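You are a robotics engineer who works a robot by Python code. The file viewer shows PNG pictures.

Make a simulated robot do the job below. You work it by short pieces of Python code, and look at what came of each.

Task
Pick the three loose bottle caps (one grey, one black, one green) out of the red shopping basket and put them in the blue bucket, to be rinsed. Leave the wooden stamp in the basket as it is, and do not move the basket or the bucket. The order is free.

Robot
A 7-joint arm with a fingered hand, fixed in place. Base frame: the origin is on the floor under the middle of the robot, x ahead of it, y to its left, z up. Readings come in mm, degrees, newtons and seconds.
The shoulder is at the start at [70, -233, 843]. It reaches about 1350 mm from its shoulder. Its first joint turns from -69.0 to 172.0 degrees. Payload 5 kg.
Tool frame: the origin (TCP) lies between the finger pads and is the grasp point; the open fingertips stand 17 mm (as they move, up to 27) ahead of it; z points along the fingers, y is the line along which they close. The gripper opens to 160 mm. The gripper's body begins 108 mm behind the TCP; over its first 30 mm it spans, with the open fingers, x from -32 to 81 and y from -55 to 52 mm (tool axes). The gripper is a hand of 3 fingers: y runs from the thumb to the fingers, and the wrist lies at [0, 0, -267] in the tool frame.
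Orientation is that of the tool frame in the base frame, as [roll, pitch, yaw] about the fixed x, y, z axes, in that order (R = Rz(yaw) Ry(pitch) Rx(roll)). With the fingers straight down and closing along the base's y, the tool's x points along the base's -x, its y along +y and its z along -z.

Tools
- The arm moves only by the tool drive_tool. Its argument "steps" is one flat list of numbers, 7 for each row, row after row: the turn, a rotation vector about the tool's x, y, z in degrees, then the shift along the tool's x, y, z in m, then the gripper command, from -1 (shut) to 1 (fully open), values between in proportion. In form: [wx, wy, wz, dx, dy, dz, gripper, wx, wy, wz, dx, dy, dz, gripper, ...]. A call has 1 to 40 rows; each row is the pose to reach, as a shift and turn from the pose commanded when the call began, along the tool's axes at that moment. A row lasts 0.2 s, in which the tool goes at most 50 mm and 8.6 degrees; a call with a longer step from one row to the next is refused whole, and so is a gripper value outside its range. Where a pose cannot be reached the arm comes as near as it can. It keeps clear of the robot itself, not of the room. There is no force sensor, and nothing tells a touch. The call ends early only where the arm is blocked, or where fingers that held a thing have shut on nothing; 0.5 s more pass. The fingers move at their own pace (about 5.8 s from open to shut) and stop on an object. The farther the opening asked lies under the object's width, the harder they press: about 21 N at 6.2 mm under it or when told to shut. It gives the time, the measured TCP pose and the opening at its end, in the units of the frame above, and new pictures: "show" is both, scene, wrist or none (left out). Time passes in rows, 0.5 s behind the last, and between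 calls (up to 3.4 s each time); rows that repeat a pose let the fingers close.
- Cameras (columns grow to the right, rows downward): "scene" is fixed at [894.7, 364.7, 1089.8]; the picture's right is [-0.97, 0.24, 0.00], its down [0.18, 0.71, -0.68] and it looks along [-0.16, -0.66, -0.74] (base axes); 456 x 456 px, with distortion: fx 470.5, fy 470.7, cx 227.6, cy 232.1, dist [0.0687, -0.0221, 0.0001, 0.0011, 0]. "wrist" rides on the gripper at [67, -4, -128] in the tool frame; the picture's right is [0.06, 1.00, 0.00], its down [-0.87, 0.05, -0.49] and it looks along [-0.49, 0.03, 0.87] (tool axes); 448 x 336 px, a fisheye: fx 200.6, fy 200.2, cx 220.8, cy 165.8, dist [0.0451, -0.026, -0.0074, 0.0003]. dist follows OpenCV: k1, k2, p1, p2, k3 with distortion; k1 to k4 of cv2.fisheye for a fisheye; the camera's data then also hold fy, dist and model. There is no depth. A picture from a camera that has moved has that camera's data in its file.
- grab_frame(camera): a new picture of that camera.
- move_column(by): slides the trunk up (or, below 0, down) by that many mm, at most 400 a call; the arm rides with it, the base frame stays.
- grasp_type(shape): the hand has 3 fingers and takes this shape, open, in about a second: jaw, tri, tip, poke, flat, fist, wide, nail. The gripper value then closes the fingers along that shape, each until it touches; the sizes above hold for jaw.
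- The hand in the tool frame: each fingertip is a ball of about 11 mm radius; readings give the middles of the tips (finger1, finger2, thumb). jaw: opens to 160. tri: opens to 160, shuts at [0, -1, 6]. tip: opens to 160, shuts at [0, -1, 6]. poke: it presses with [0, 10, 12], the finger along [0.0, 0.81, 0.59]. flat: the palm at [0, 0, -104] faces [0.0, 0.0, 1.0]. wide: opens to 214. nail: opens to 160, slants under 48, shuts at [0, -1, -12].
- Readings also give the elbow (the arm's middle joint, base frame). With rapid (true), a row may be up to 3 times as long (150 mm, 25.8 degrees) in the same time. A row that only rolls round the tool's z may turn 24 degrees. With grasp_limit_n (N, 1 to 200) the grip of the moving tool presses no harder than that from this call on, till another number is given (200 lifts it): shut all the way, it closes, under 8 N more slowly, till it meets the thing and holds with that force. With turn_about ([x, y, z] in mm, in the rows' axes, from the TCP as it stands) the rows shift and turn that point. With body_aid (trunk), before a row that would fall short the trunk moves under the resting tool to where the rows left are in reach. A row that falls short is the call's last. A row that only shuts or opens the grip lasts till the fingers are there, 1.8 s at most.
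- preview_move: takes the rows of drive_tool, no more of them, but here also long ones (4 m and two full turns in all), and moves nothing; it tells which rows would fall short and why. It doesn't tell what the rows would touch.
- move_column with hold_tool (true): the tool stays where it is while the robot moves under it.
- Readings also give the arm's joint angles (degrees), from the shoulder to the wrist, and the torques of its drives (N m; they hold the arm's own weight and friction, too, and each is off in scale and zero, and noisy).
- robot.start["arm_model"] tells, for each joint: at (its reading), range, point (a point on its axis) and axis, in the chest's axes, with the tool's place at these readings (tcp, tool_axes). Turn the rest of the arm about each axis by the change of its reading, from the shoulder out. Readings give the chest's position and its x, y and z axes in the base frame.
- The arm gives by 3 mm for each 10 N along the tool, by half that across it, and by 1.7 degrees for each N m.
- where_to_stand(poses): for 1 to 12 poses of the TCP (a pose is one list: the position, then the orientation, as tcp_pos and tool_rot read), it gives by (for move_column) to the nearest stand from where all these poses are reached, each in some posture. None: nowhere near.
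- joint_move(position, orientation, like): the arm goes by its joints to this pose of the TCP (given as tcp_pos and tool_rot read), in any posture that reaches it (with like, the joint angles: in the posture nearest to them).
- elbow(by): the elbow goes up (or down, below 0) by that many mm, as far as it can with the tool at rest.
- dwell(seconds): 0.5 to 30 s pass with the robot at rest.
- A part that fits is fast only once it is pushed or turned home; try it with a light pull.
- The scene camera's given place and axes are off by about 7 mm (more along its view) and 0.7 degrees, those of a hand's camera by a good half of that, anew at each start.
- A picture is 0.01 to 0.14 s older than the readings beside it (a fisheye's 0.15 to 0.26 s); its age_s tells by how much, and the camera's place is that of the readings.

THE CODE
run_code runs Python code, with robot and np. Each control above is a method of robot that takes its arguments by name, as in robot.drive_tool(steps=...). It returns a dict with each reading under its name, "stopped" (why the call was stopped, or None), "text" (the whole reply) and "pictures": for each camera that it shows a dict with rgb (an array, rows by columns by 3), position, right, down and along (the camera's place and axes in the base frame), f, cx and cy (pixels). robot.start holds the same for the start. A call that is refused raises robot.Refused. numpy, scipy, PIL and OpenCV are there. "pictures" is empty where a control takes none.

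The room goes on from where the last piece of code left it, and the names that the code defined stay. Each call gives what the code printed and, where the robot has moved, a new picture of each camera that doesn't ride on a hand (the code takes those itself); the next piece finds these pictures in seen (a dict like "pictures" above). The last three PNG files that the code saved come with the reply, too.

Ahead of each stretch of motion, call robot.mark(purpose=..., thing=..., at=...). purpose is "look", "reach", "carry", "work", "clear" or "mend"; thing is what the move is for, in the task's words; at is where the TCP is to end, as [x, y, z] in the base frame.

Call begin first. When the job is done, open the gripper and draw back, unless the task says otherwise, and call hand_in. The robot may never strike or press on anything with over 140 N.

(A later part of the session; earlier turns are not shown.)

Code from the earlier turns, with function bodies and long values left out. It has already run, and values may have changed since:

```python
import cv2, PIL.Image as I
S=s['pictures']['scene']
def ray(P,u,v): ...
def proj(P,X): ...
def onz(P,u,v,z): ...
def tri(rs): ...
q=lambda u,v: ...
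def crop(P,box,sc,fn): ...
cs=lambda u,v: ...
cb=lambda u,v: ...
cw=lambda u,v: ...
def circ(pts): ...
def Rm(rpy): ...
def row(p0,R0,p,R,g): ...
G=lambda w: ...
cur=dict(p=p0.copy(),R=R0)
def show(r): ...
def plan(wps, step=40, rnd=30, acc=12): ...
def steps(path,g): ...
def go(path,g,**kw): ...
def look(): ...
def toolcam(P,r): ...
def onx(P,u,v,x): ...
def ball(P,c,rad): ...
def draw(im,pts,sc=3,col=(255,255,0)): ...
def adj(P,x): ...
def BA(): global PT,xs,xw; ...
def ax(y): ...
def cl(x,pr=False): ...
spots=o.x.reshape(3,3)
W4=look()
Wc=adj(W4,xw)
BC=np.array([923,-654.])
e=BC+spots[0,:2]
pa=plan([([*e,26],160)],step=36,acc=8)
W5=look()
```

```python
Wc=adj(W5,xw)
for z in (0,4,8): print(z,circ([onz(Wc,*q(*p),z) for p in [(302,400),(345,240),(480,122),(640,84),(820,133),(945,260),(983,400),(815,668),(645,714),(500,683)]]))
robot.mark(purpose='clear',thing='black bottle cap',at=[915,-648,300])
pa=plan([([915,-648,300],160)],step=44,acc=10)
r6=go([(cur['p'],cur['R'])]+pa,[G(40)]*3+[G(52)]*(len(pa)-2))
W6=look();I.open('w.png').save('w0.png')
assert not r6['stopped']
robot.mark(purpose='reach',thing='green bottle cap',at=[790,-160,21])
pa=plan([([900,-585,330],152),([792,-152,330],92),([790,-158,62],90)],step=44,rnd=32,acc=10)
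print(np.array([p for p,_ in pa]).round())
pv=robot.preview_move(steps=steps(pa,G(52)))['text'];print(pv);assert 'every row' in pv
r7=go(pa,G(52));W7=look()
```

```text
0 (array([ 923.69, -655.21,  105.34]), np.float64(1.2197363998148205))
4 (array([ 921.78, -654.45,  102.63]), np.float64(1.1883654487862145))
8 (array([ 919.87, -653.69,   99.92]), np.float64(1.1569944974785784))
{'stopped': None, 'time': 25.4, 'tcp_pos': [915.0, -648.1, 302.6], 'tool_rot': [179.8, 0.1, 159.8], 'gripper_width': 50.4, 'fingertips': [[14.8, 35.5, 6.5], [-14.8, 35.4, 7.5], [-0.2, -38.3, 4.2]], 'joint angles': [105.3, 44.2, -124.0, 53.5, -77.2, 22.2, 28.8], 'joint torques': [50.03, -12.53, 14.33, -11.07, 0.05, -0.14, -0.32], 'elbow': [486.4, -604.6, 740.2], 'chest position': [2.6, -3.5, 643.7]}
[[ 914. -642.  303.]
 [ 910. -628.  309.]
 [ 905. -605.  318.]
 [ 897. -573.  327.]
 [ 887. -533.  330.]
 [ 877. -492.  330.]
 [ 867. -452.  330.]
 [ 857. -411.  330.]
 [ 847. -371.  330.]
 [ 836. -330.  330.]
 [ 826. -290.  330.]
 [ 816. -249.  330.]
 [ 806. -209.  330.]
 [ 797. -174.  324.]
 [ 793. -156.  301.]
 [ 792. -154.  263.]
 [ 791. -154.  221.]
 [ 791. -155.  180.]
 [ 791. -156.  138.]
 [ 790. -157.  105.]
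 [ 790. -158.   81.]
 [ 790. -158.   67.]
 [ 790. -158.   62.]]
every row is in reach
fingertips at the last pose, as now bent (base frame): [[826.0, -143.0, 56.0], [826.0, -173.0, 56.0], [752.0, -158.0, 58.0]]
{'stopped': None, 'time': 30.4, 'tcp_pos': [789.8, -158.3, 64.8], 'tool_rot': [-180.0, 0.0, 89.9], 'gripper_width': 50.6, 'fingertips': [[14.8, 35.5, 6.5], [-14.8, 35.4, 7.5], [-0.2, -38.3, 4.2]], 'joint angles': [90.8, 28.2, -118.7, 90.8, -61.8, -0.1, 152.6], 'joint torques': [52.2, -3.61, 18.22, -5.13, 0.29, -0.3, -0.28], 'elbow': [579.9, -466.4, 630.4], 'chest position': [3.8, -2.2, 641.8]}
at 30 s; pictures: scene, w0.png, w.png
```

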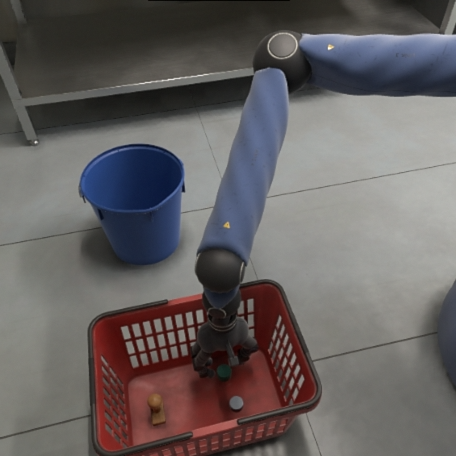

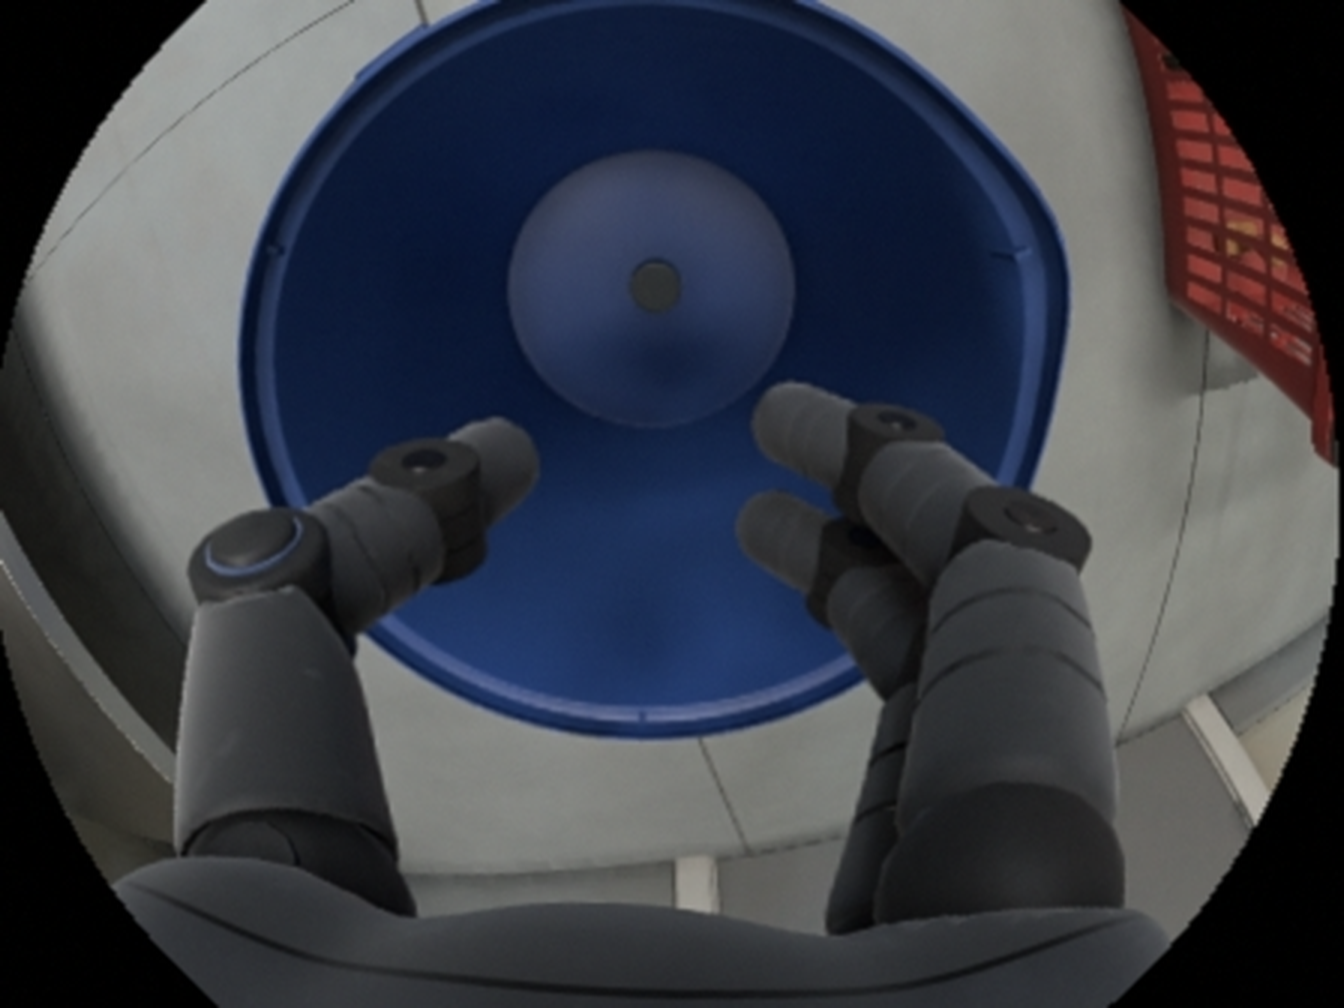

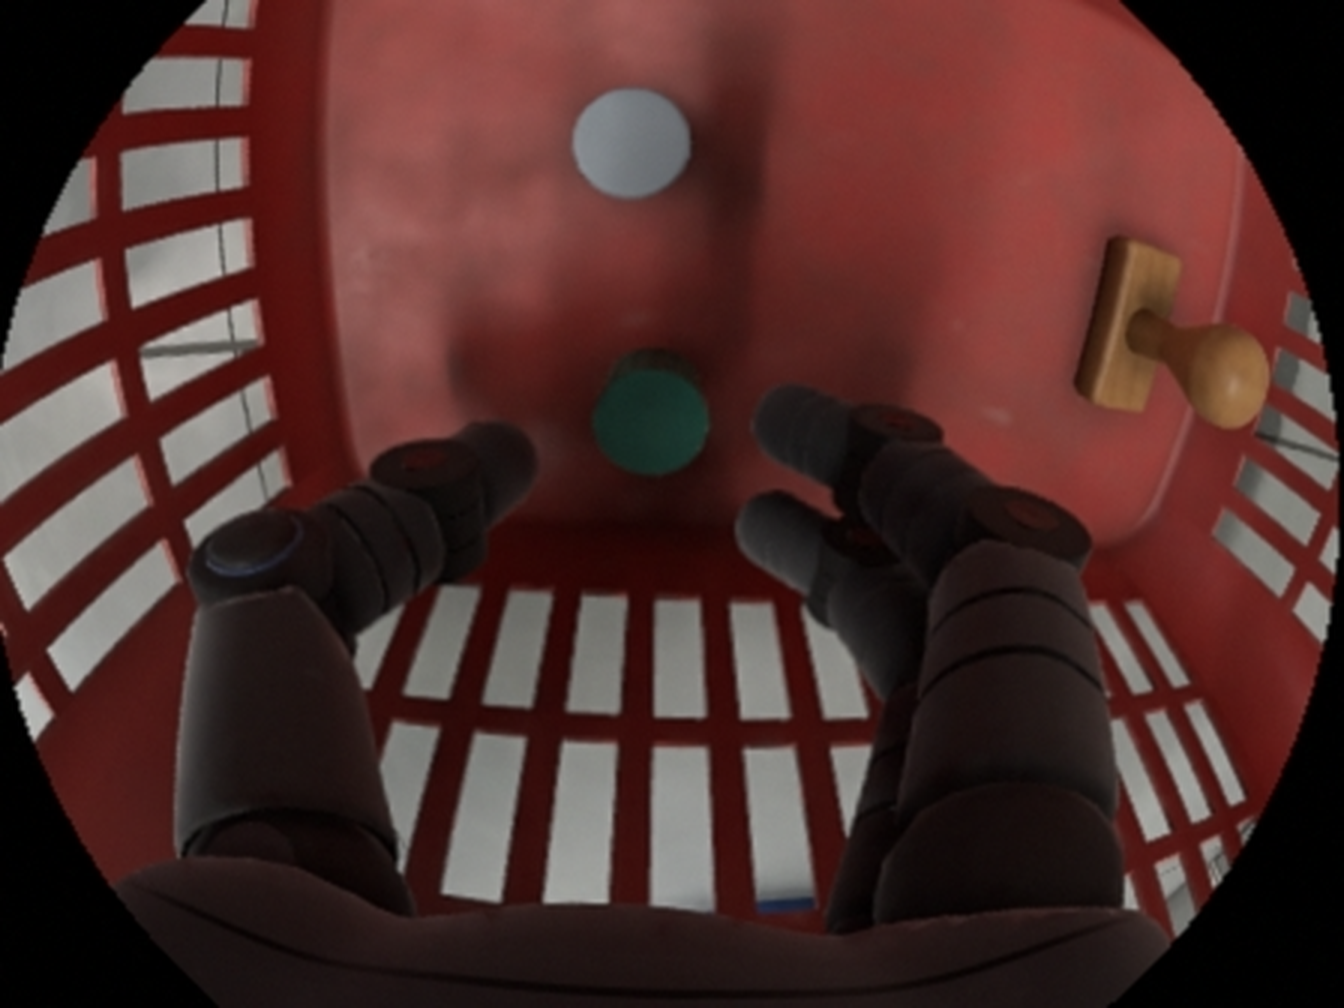

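```python
Wc=adj(W7,xw);g=onz(Wc,*q(651,422),24);print(g,onz(Wc,*q(631.5,143),19),onz(adj(W6,xw),*q(656,288),24))
pa=plan([([g[0]-1.3,g[1],21.5],90)],step=16,acc=7)
r8=go(pa+[pa[-1]],[G(52)]*len(pa)+[-1],grasp_limit_n=10)
W8=look()
```

```text
[ 790.13 -158.49   24.  ] [779.72 -78.35  19.  ] [ 913.25 -647.6    24.  ]
{'stopped': None, 'time': 33.7, 'tcp_pos': [788.8, -159.3, 22.4], 'tool_rot': [179.9, 0.0, 89.9], 'gripper_width': 24.9, 'fingertips': [[14.8, 23.0, 6.2], [-14.6, 21.2, 5.9], [0.0, -24.5, 5.5]], 'joint angles': [87.9, 27.3, -119.8, 88.4, -59.3, -1.5, 151.3], 'joint torques': [50.2, -3.55, 17.48, -5.29, 0.15, -0.27, -0.33], 'elbow': [580.8, -460.2, 603.6], 'chest position': [3.7, -2.2, 642.2]}
at 34 s; pictures: scene, w.png
```

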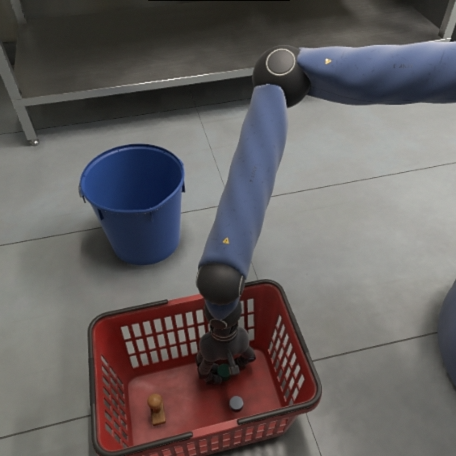

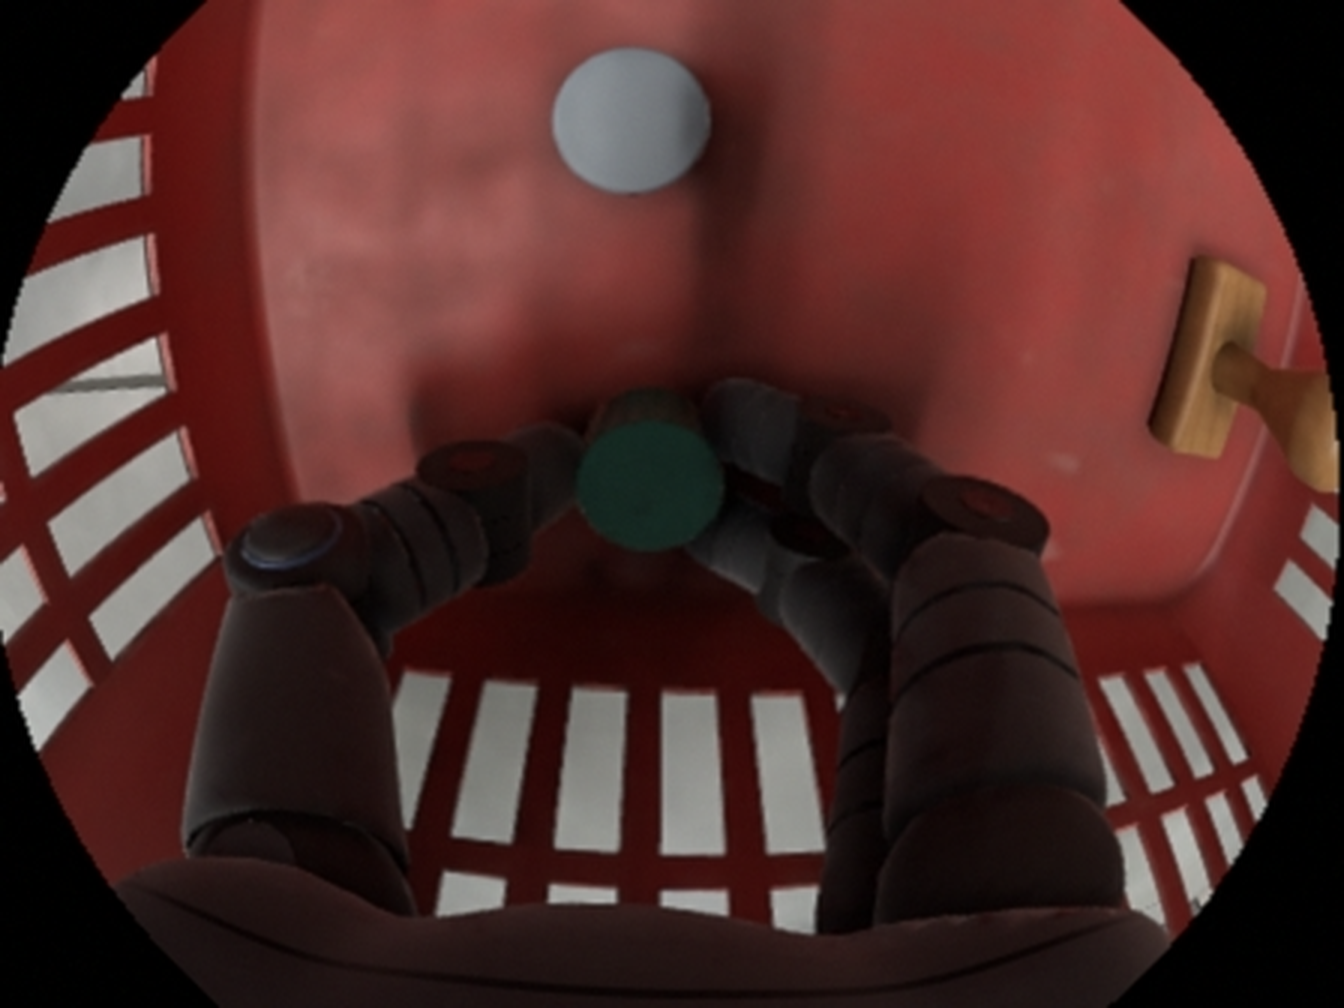

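```python
e=np.array([924.,-689])
robot.mark(purpose='carry',thing='green bottle cap',at=[924,-689,24])
pa=plan([([790,-152,330],90),([*e,335],90),([*e,24],90)],step=43,rnd=32,acc=9)
pv=robot.preview_move(steps=steps(pa,-1))['text'];print(len(pa),pv);assert 'every row' in pv
r9=go(pa,-1);W9=look()
```

```text
32 every row is in reach
fingertips at the last pose, as now bent (base frame): [[947.0, -674.0, 20.0], [945.0, -704.0, 20.0], [899.0, -689.0, 21.0]]
{'stopped': None, 'time': 41.3, 'tcp_pos': [925.1, -690.4, 26.3], 'tool_rot': [179.9, 0.0, 89.9], 'gripper_width': 24.9, 'fingertips': [[14.8, 23.0, 6.2], [-14.6, 21.2, 5.9], [0.0, -24.5, 5.5]], 'joint angles': [80.6, 34.2, -126.6, 27.4, -59.7, 31.3, 94.7], 'joint torques': [54.55, 1.72, 7.42, -13.79, 0.13, -0.2, -0.25], 'elbow': [541.8, -524.0, 540.7], 'chest position': [3.2, -3.0, 643.8]}
at 41 s; pictures: scene, w.png
```

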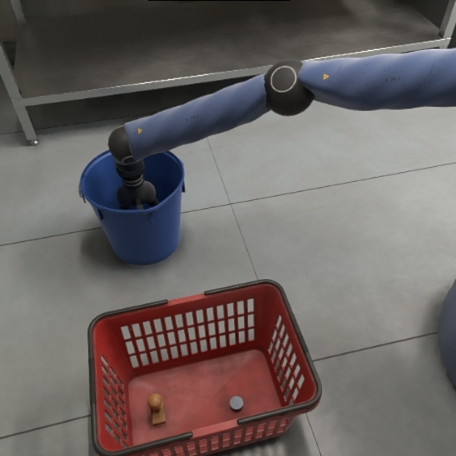

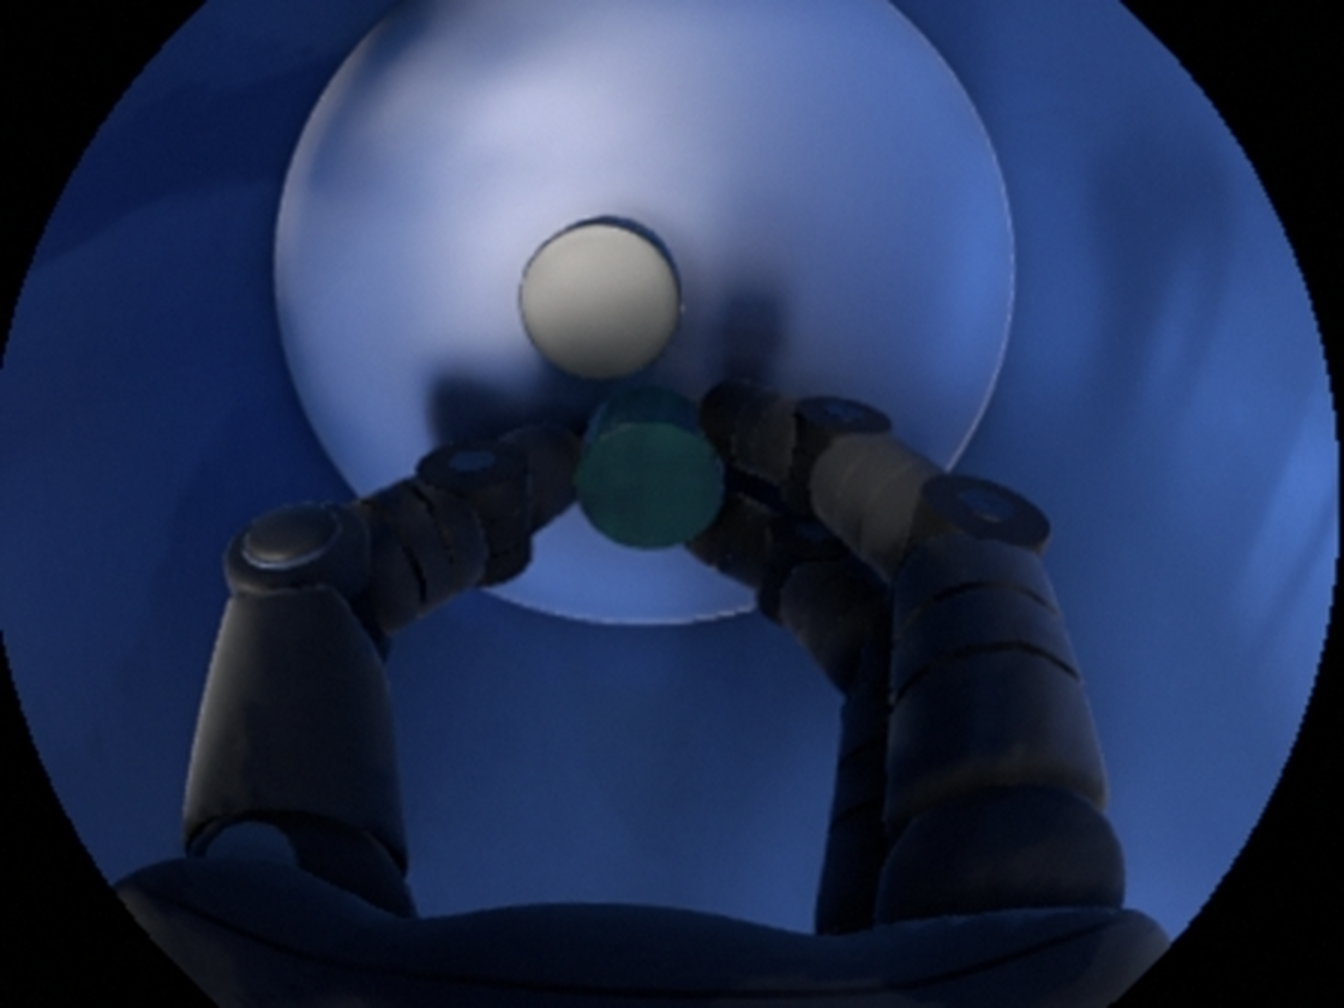

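```python
robot.mark(purpose='clear',thing='green bottle cap',at=[921,-675,300])
pa=plan([([924,-689,70],90),([921,-675,300],90)],step=44,acc=10,rnd=15)
r10=go([(cur['p'],cur['R'])]+pa,[G(40)]*3+[G(50)]*(len(pa)-2))
W10=look();I.open('w.png').save('w0.png')
assert not r10['stopped']
robot.mark(purpose='reach',thing='grey bottle cap',at=[779.5,-79.5,20])
pa=plan([([905,-610,330],95),([782,-85,330],135),([780,-79,58],135)],step=44,rnd=32,acc=10)
pv=robot.preview_move(steps=steps(pa,G(50)))['text'];print(pv);assert 'every row' in pv
r11=go(pa,G(50));W11=look()
```

```text
{'stopped': None, 'time': 45.4, 'tcp_pos': [918.9, -674.3, 302.0], 'tool_rot': [179.9, 0.0, 90.0], 'gripper_width': 49.0, 'fingertips': [[15.1, 34.9, 7.1], [-15.1, 35.0, 5.9], [-0.1, -36.9, 4.8]], 'joint angles': [104.9, 42.8, -126.8, 48.5, -76.6, 25.2, 95.3], 'joint torques': [51.15, -12.07, 12.98, -11.86, 0.08, -0.23, -0.33], 'elbow': [496.4, -593.1, 733.0], 'chest position': [3.1, -3.1, 644.3]}
every row is in reach
fingertips at the last pose, as now bent (base frame): [[794.0, -44.0, 52.0], [816.0, -65.0, 53.0], [754.0, -106.0, 54.0]]
{'stopped': None, 'time': 51.4, 'tcp_pos': [780.6, -81.8, 58.5], 'tool_rot': [-180.0, 0.2, 135.0], 'gripper_width': 49.0, 'fingertips': [[15.1, 34.9, 7.1], [-15.1, 35.0, 5.9], [-0.1, -36.9, 4.8]], 'joint angles': [91.2, 21.3, -120.5, 90.1, -60.0, 0.7, 113.7], 'joint torques': [52.77, -3.32, 18.36, -5.34, 0.22, -0.14, -0.33], 'elbow': [604.6, -409.4, 634.5], 'chest position': [2.8, -1.9, 642.0]}
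at 51 s; pictures: scene, w0.png, w.png
```

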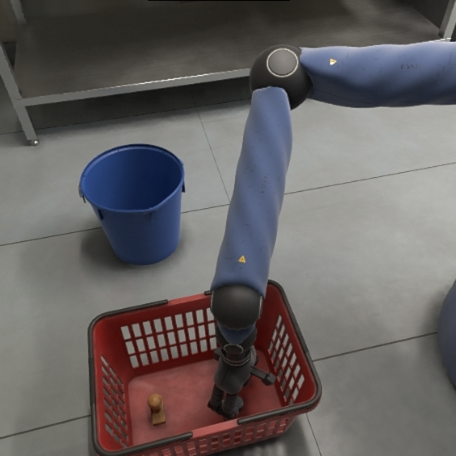

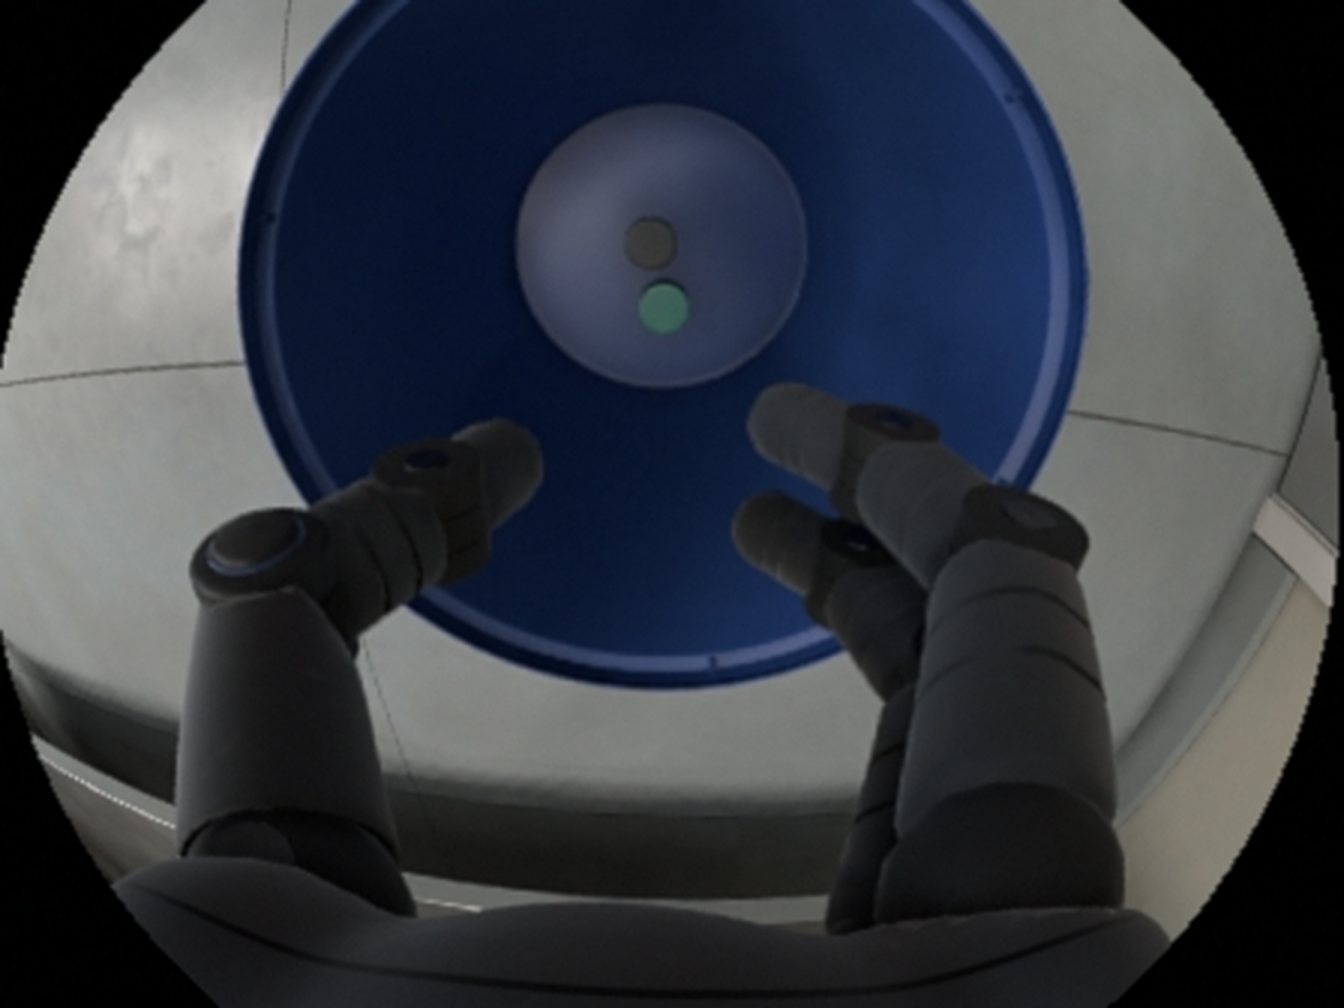

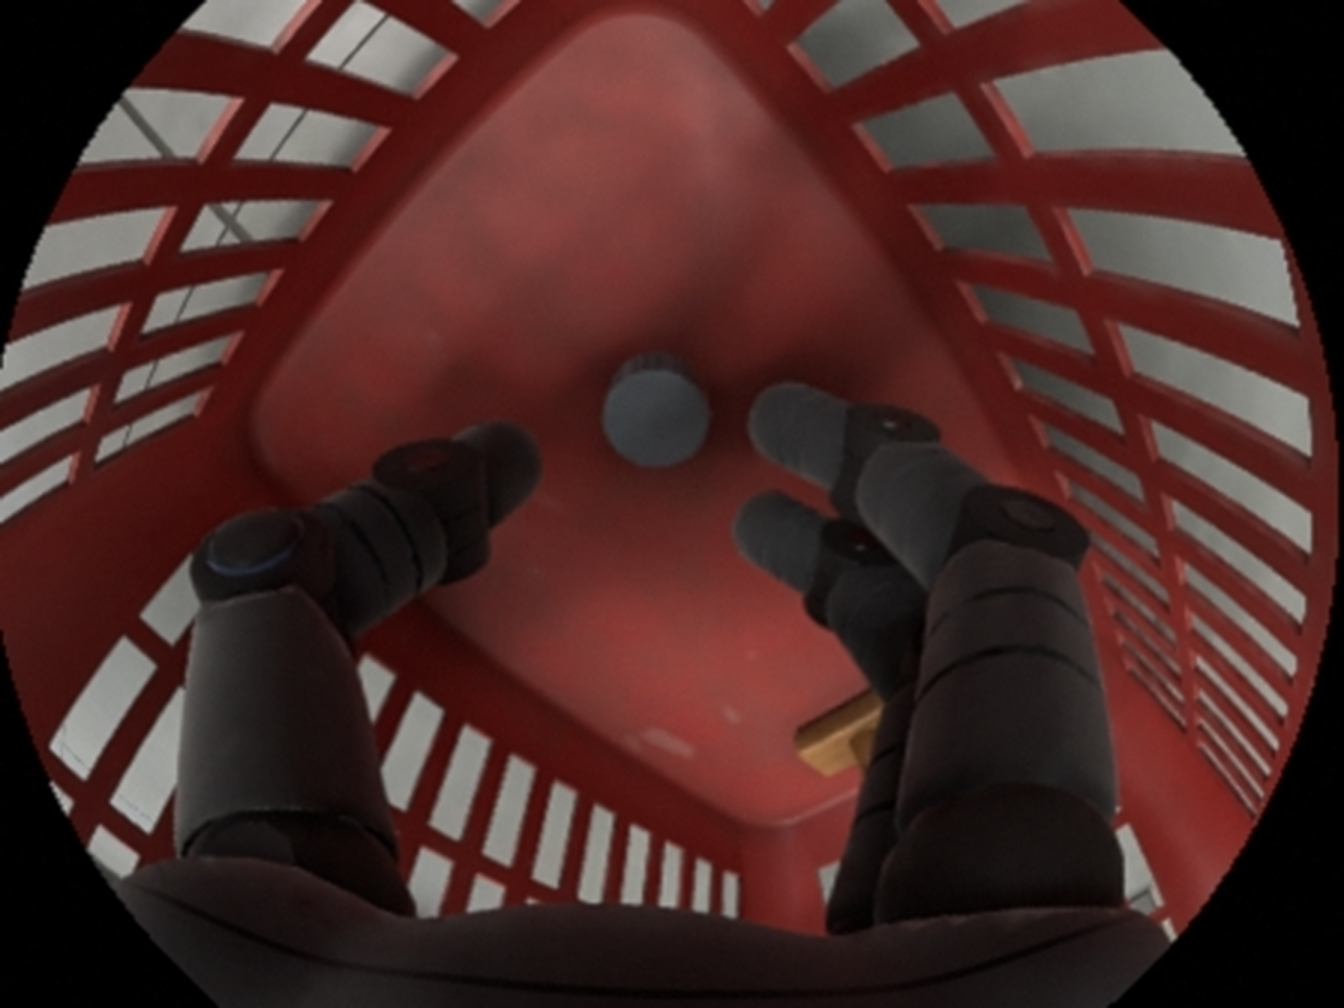

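```python
Wc=adj(W11,xw);g=onz(Wc,*q(656,418),19);print(g)
for z in (0,3,6): print(z,np.linalg.norm(onz(Wc,*q(655,353),z)[:2]-g[:2]),np.linalg.norm(onz(Wc,*q(655,369),19)[:2]-g[:2]))
off=np.array(r11['tcp_pos'])-cur['p']
t=g[:2]-1.3*ax(135)[1]-.6*off[:2];print(t)
pa=plan([([*t,20.3],135)],step=16,acc=7)
r12=go(pa+[pa[-1]],[G(50)]*len(pa)+[-1],grasp_limit_n=10)
W12=look()
Wc=adj(W10,xw);print(onz(Wc,*q(650,243),24),onz(Wc,*q(663,309),23))
```

```text
[781.13 -79.65  19.  ]
0 14.758238945116647 15.312309971202177
3 15.604762948103737 15.312309971202177
6 16.451474223591145 15.312309971202177
[779.85 -78.89]
{'stopped': None, 'time': 54.7, 'tcp_pos': [779.7, -80.0, 22.3], 'tool_rot': [-179.7, 0.0, 135.0], 'gripper_width': 23.7, 'fingertips': [[14.7, 21.7, 6.4], [-15.1, 20.3, 5.0], [0.2, -22.7, 4.5]], 'joint angles': [88.9, 20.2, -121.6, 87.7, -58.3, -0.2, 112.9], 'joint torques': [48.4, -3.84, 16.2, -5.17, 0.71, -0.39, -0.26], 'elbow': [606.2, -397.8, 610.7], 'chest position': [3.3, -2.6, 641.9]}
[ 913.39 -644.93   24.  ] [ 924.92 -689.24   23.  ]
at 55 s; pictures: scene, w.png
```

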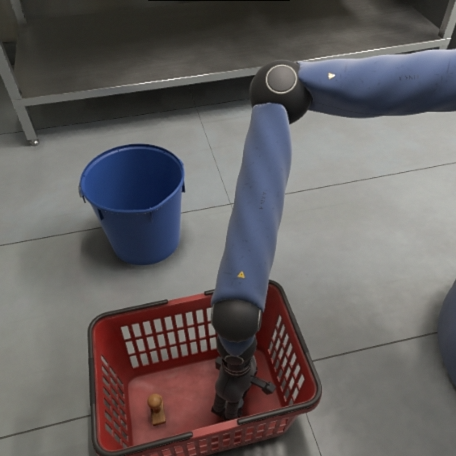

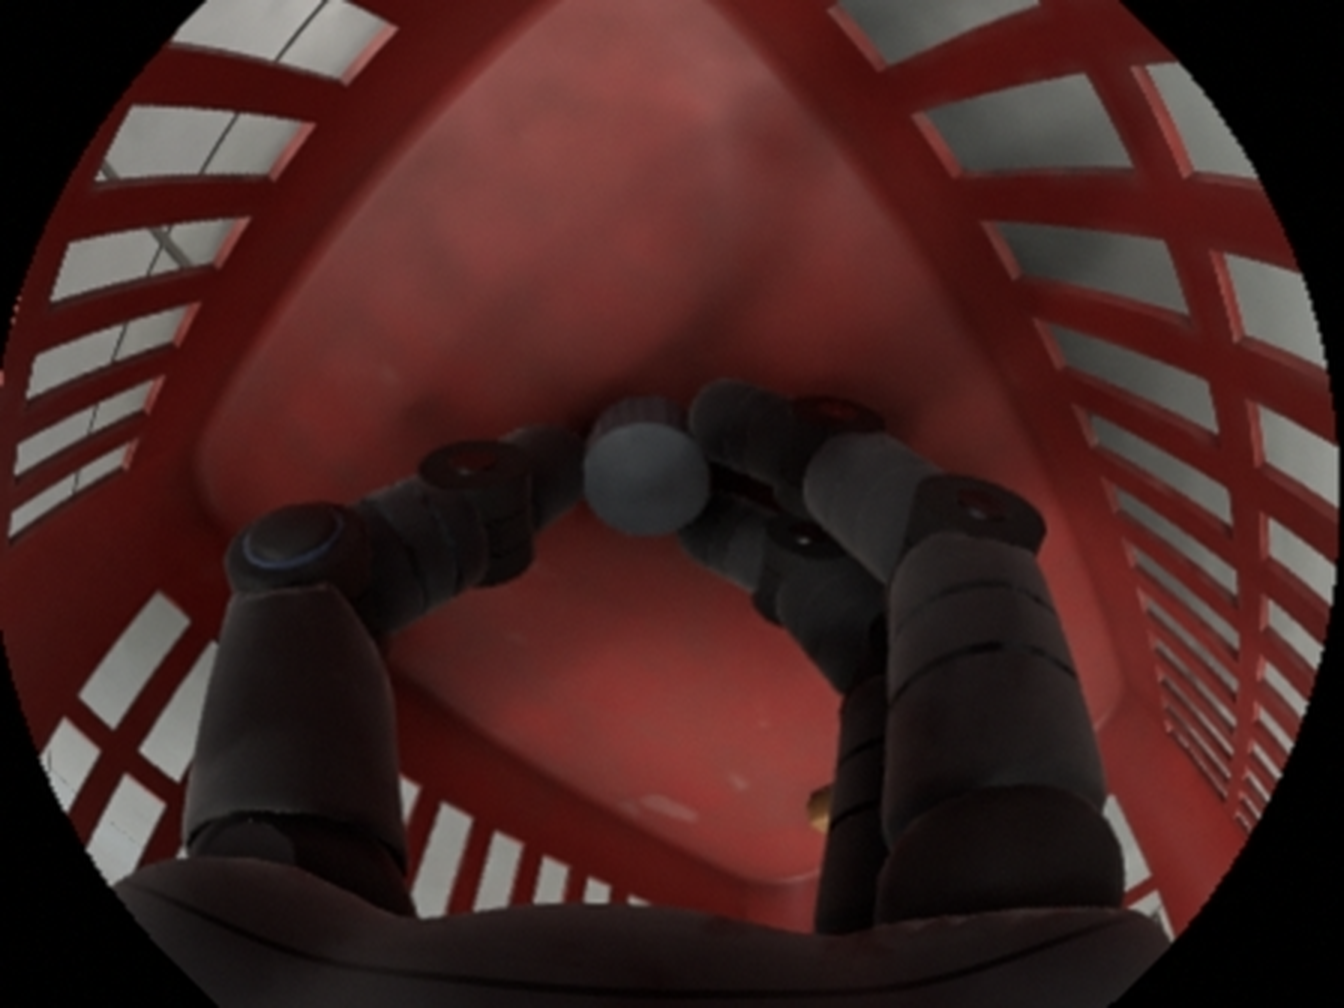

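```python
e=np.array([959.,-651])
robot.mark(purpose='carry',thing='grey bottle cap',at=[959,-651,25])
pa=plan([([781,-84,330],135),([*e,335],180),([*e,25],180)],step=43,rnd=32,acc=8)
pv=robot.preview_move(steps=steps(pa,-1))['text'];print(len(pa),pv);assert 'every row' in pv
r13=go(pa,-1);W13=look()
```

```text
34 every row is in reach
fingertips at the last pose, as now bent (base frame): [[944.0, -630.0, 21.0], [974.0, -631.0, 21.0], [959.0, -674.0, 23.0]]
{'stopped': None, 'time': 62.6, 'tcp_pos': [959.5, -650.7, 26.8], 'tool_rot': [-179.8, 0.1, 179.9], 'gripper_width': 22.8, 'fingertips': [[14.5, 20.2, 6.3], [-15.1, 20.3, 5.0], [-0.2, -23.2, 5.1]], 'joint angles': [79.0, 27.0, -134.4, 18.5, -57.6, 40.5, 8.3], 'joint torques': [56.94, 2.1, 4.34, -16.39, 0.2, -0.32, -0.28], 'elbow': [567.5, -465.6, 519.7], 'chest position': [4.0, -3.5, 643.4]}
at 63 s; pictures: scene, w.png
```

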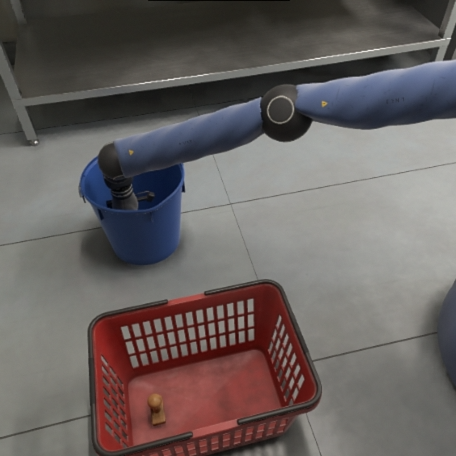

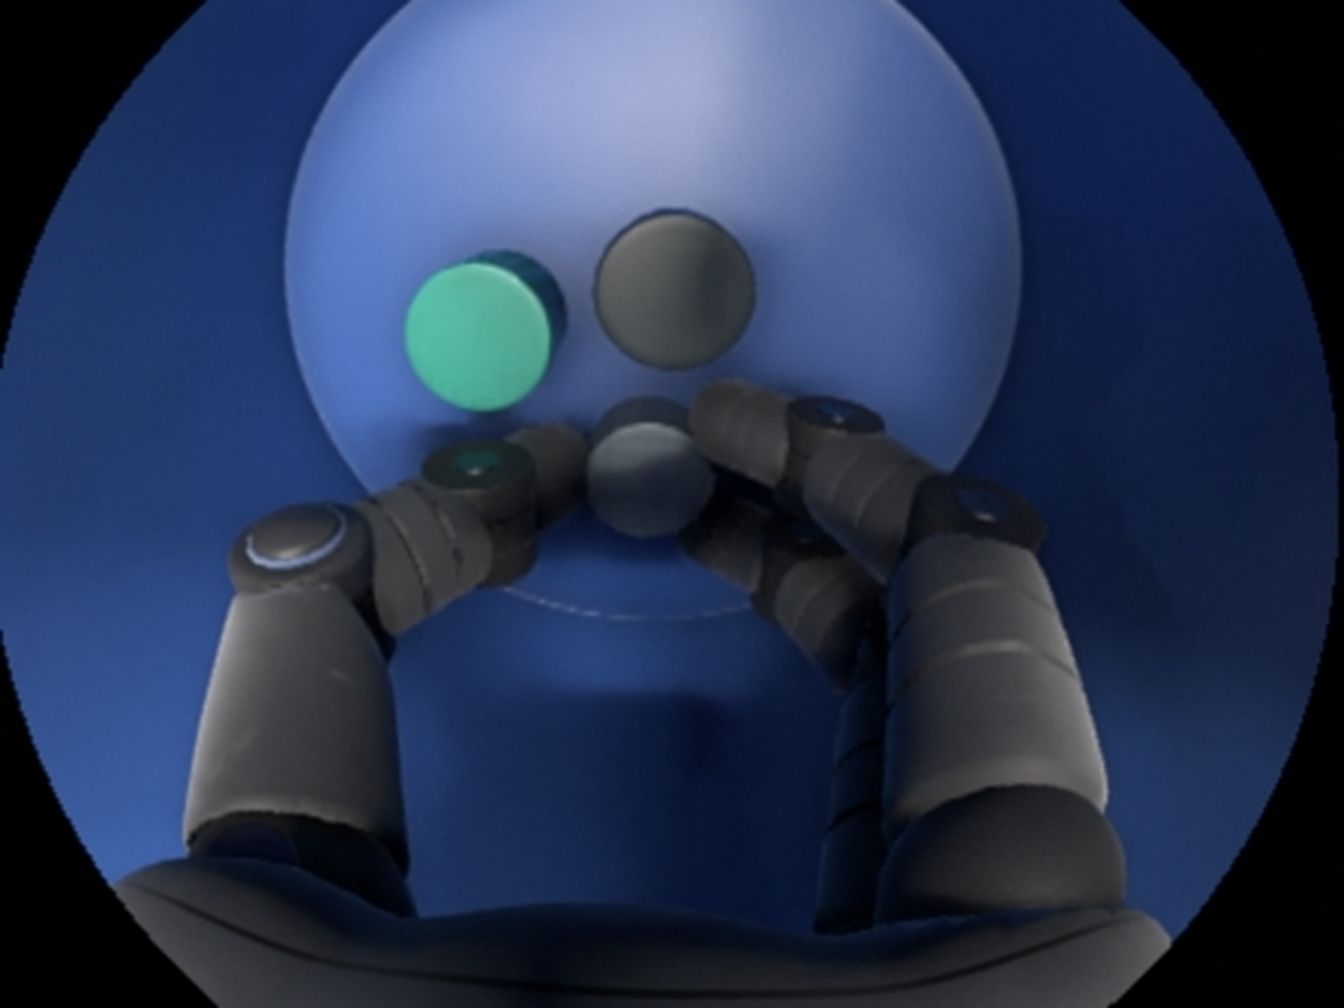

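```python
robot.mark(purpose='clear',thing='grey bottle cap',at=[915,-640,450])
pa=plan([([959,-651,70],180),([945,-651,310],180),([915,-640,450],180)],step=42,acc=10,rnd=15)
r14=go([(cur['p'],cur['R'])]+pa,[G(37)]+[G(37) if p[2]<150 else 1 for p,_ in pa])
W14=look()
S2=robot.grab_frame(camera='scene')['pictures']['scene']
d=np.clip(np.abs(S2['rgb'].astype(float)*S['rgb'][140:,:330].mean()/S2['rgb'][140:,:330].mean()-S['rgb'])*4,0,255).astype(np.uint8)
I.fromarray(np.hstack([S2['rgb'],d])).resize((1824,912)).save('s.png')
```

```text
{'stopped': None, 'time': 67.7, 'tcp_pos': [914.5, -640.1, 451.1], 'tool_rot': [-179.8, 0.1, 179.8], 'gripper_width': 159.9, 'fingertips': [[14.3, 91.3, 7.0], [-15.8, 90.6, 5.9], [0.0, -91.5, 4.8]], 'joint angles': [116.8, 40.3, -131.5, 51.4, -84.5, 29.6, 5.4], 'joint torques': [51.1, -18.49, 13.74, -12.24, 0.2, -0.28, -0.26], 'elbow': [479.6, -575.6, 820.7], 'chest position': [3.8, -2.4, 642.3]}
at 68 s; pictures: scene, w.png, s.png
```

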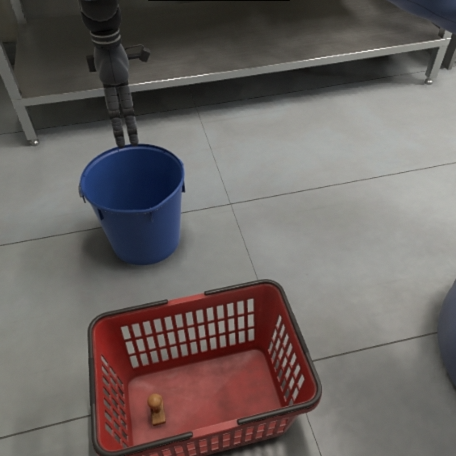

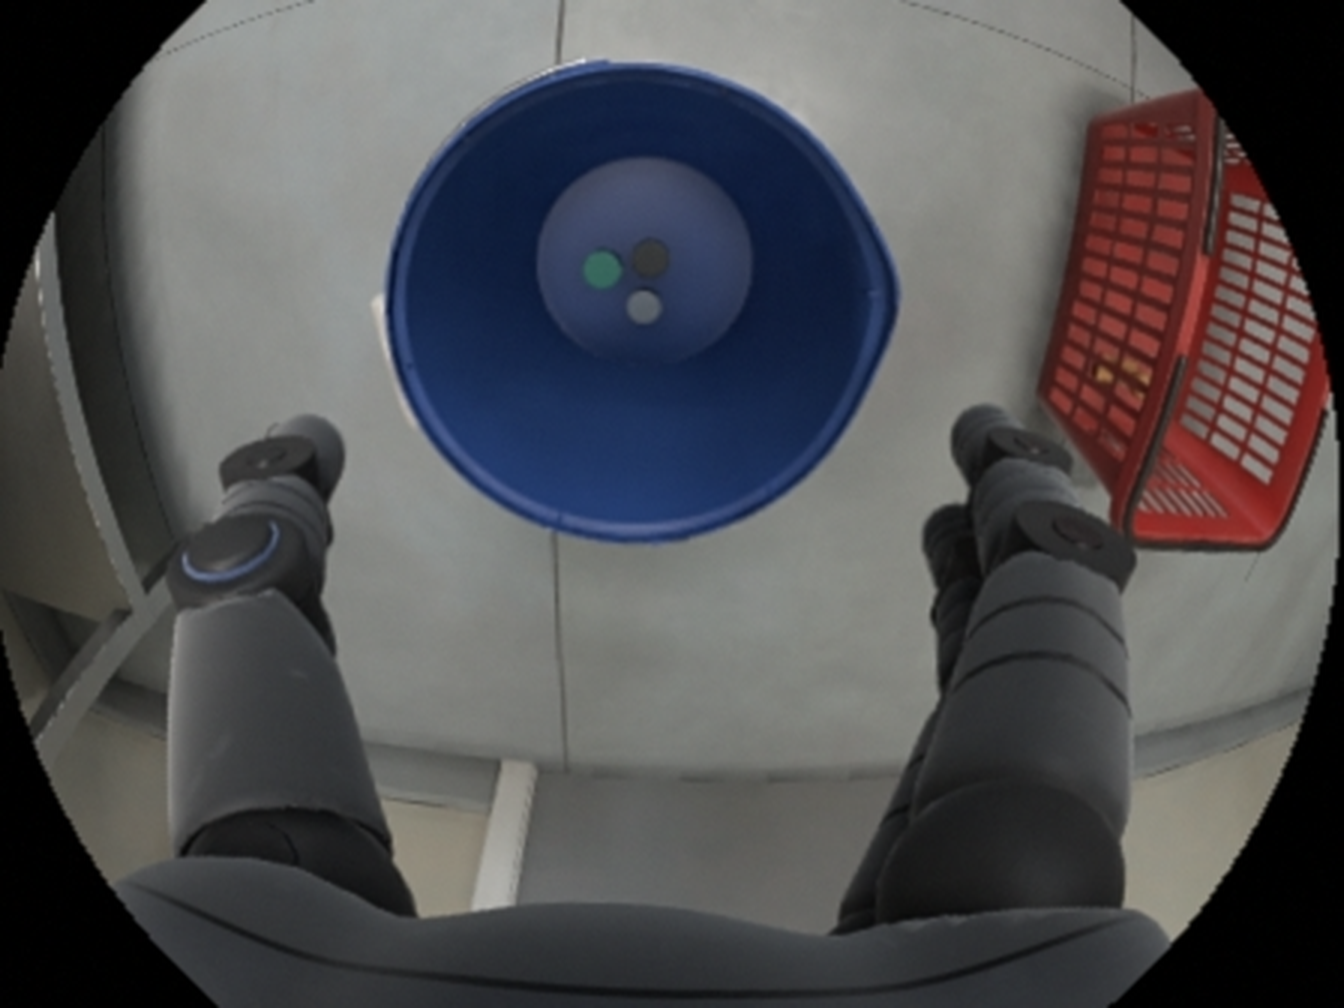

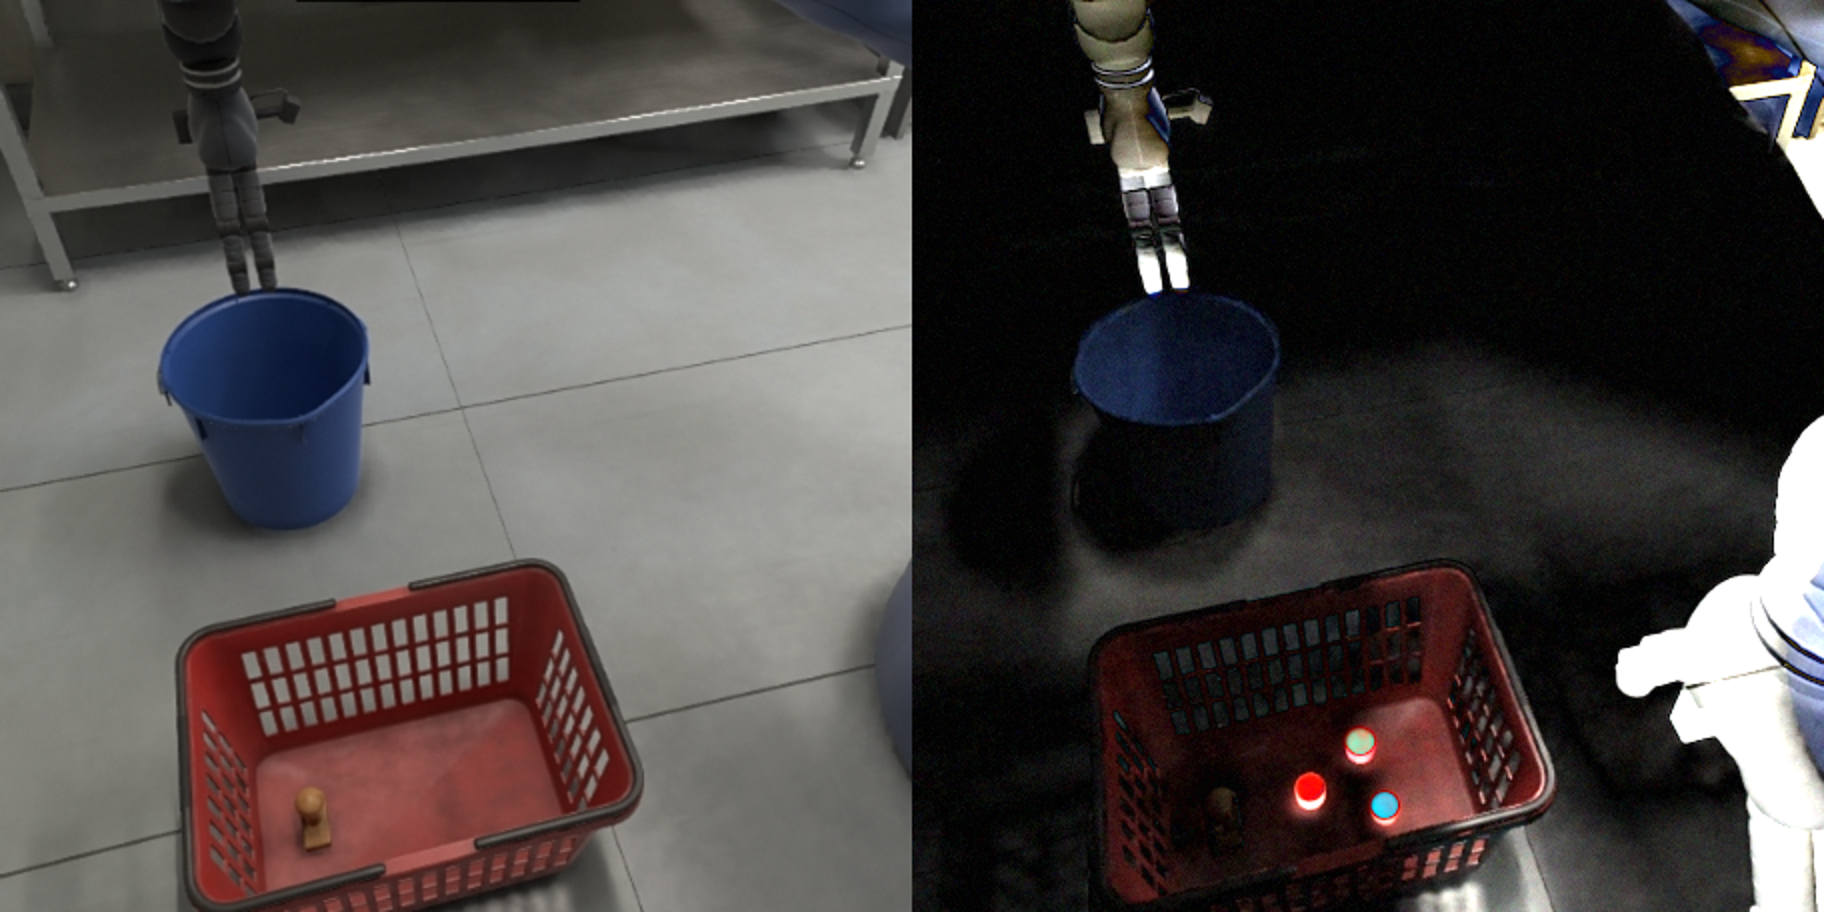

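Request:
hand_in()

```text
Handed in.
```

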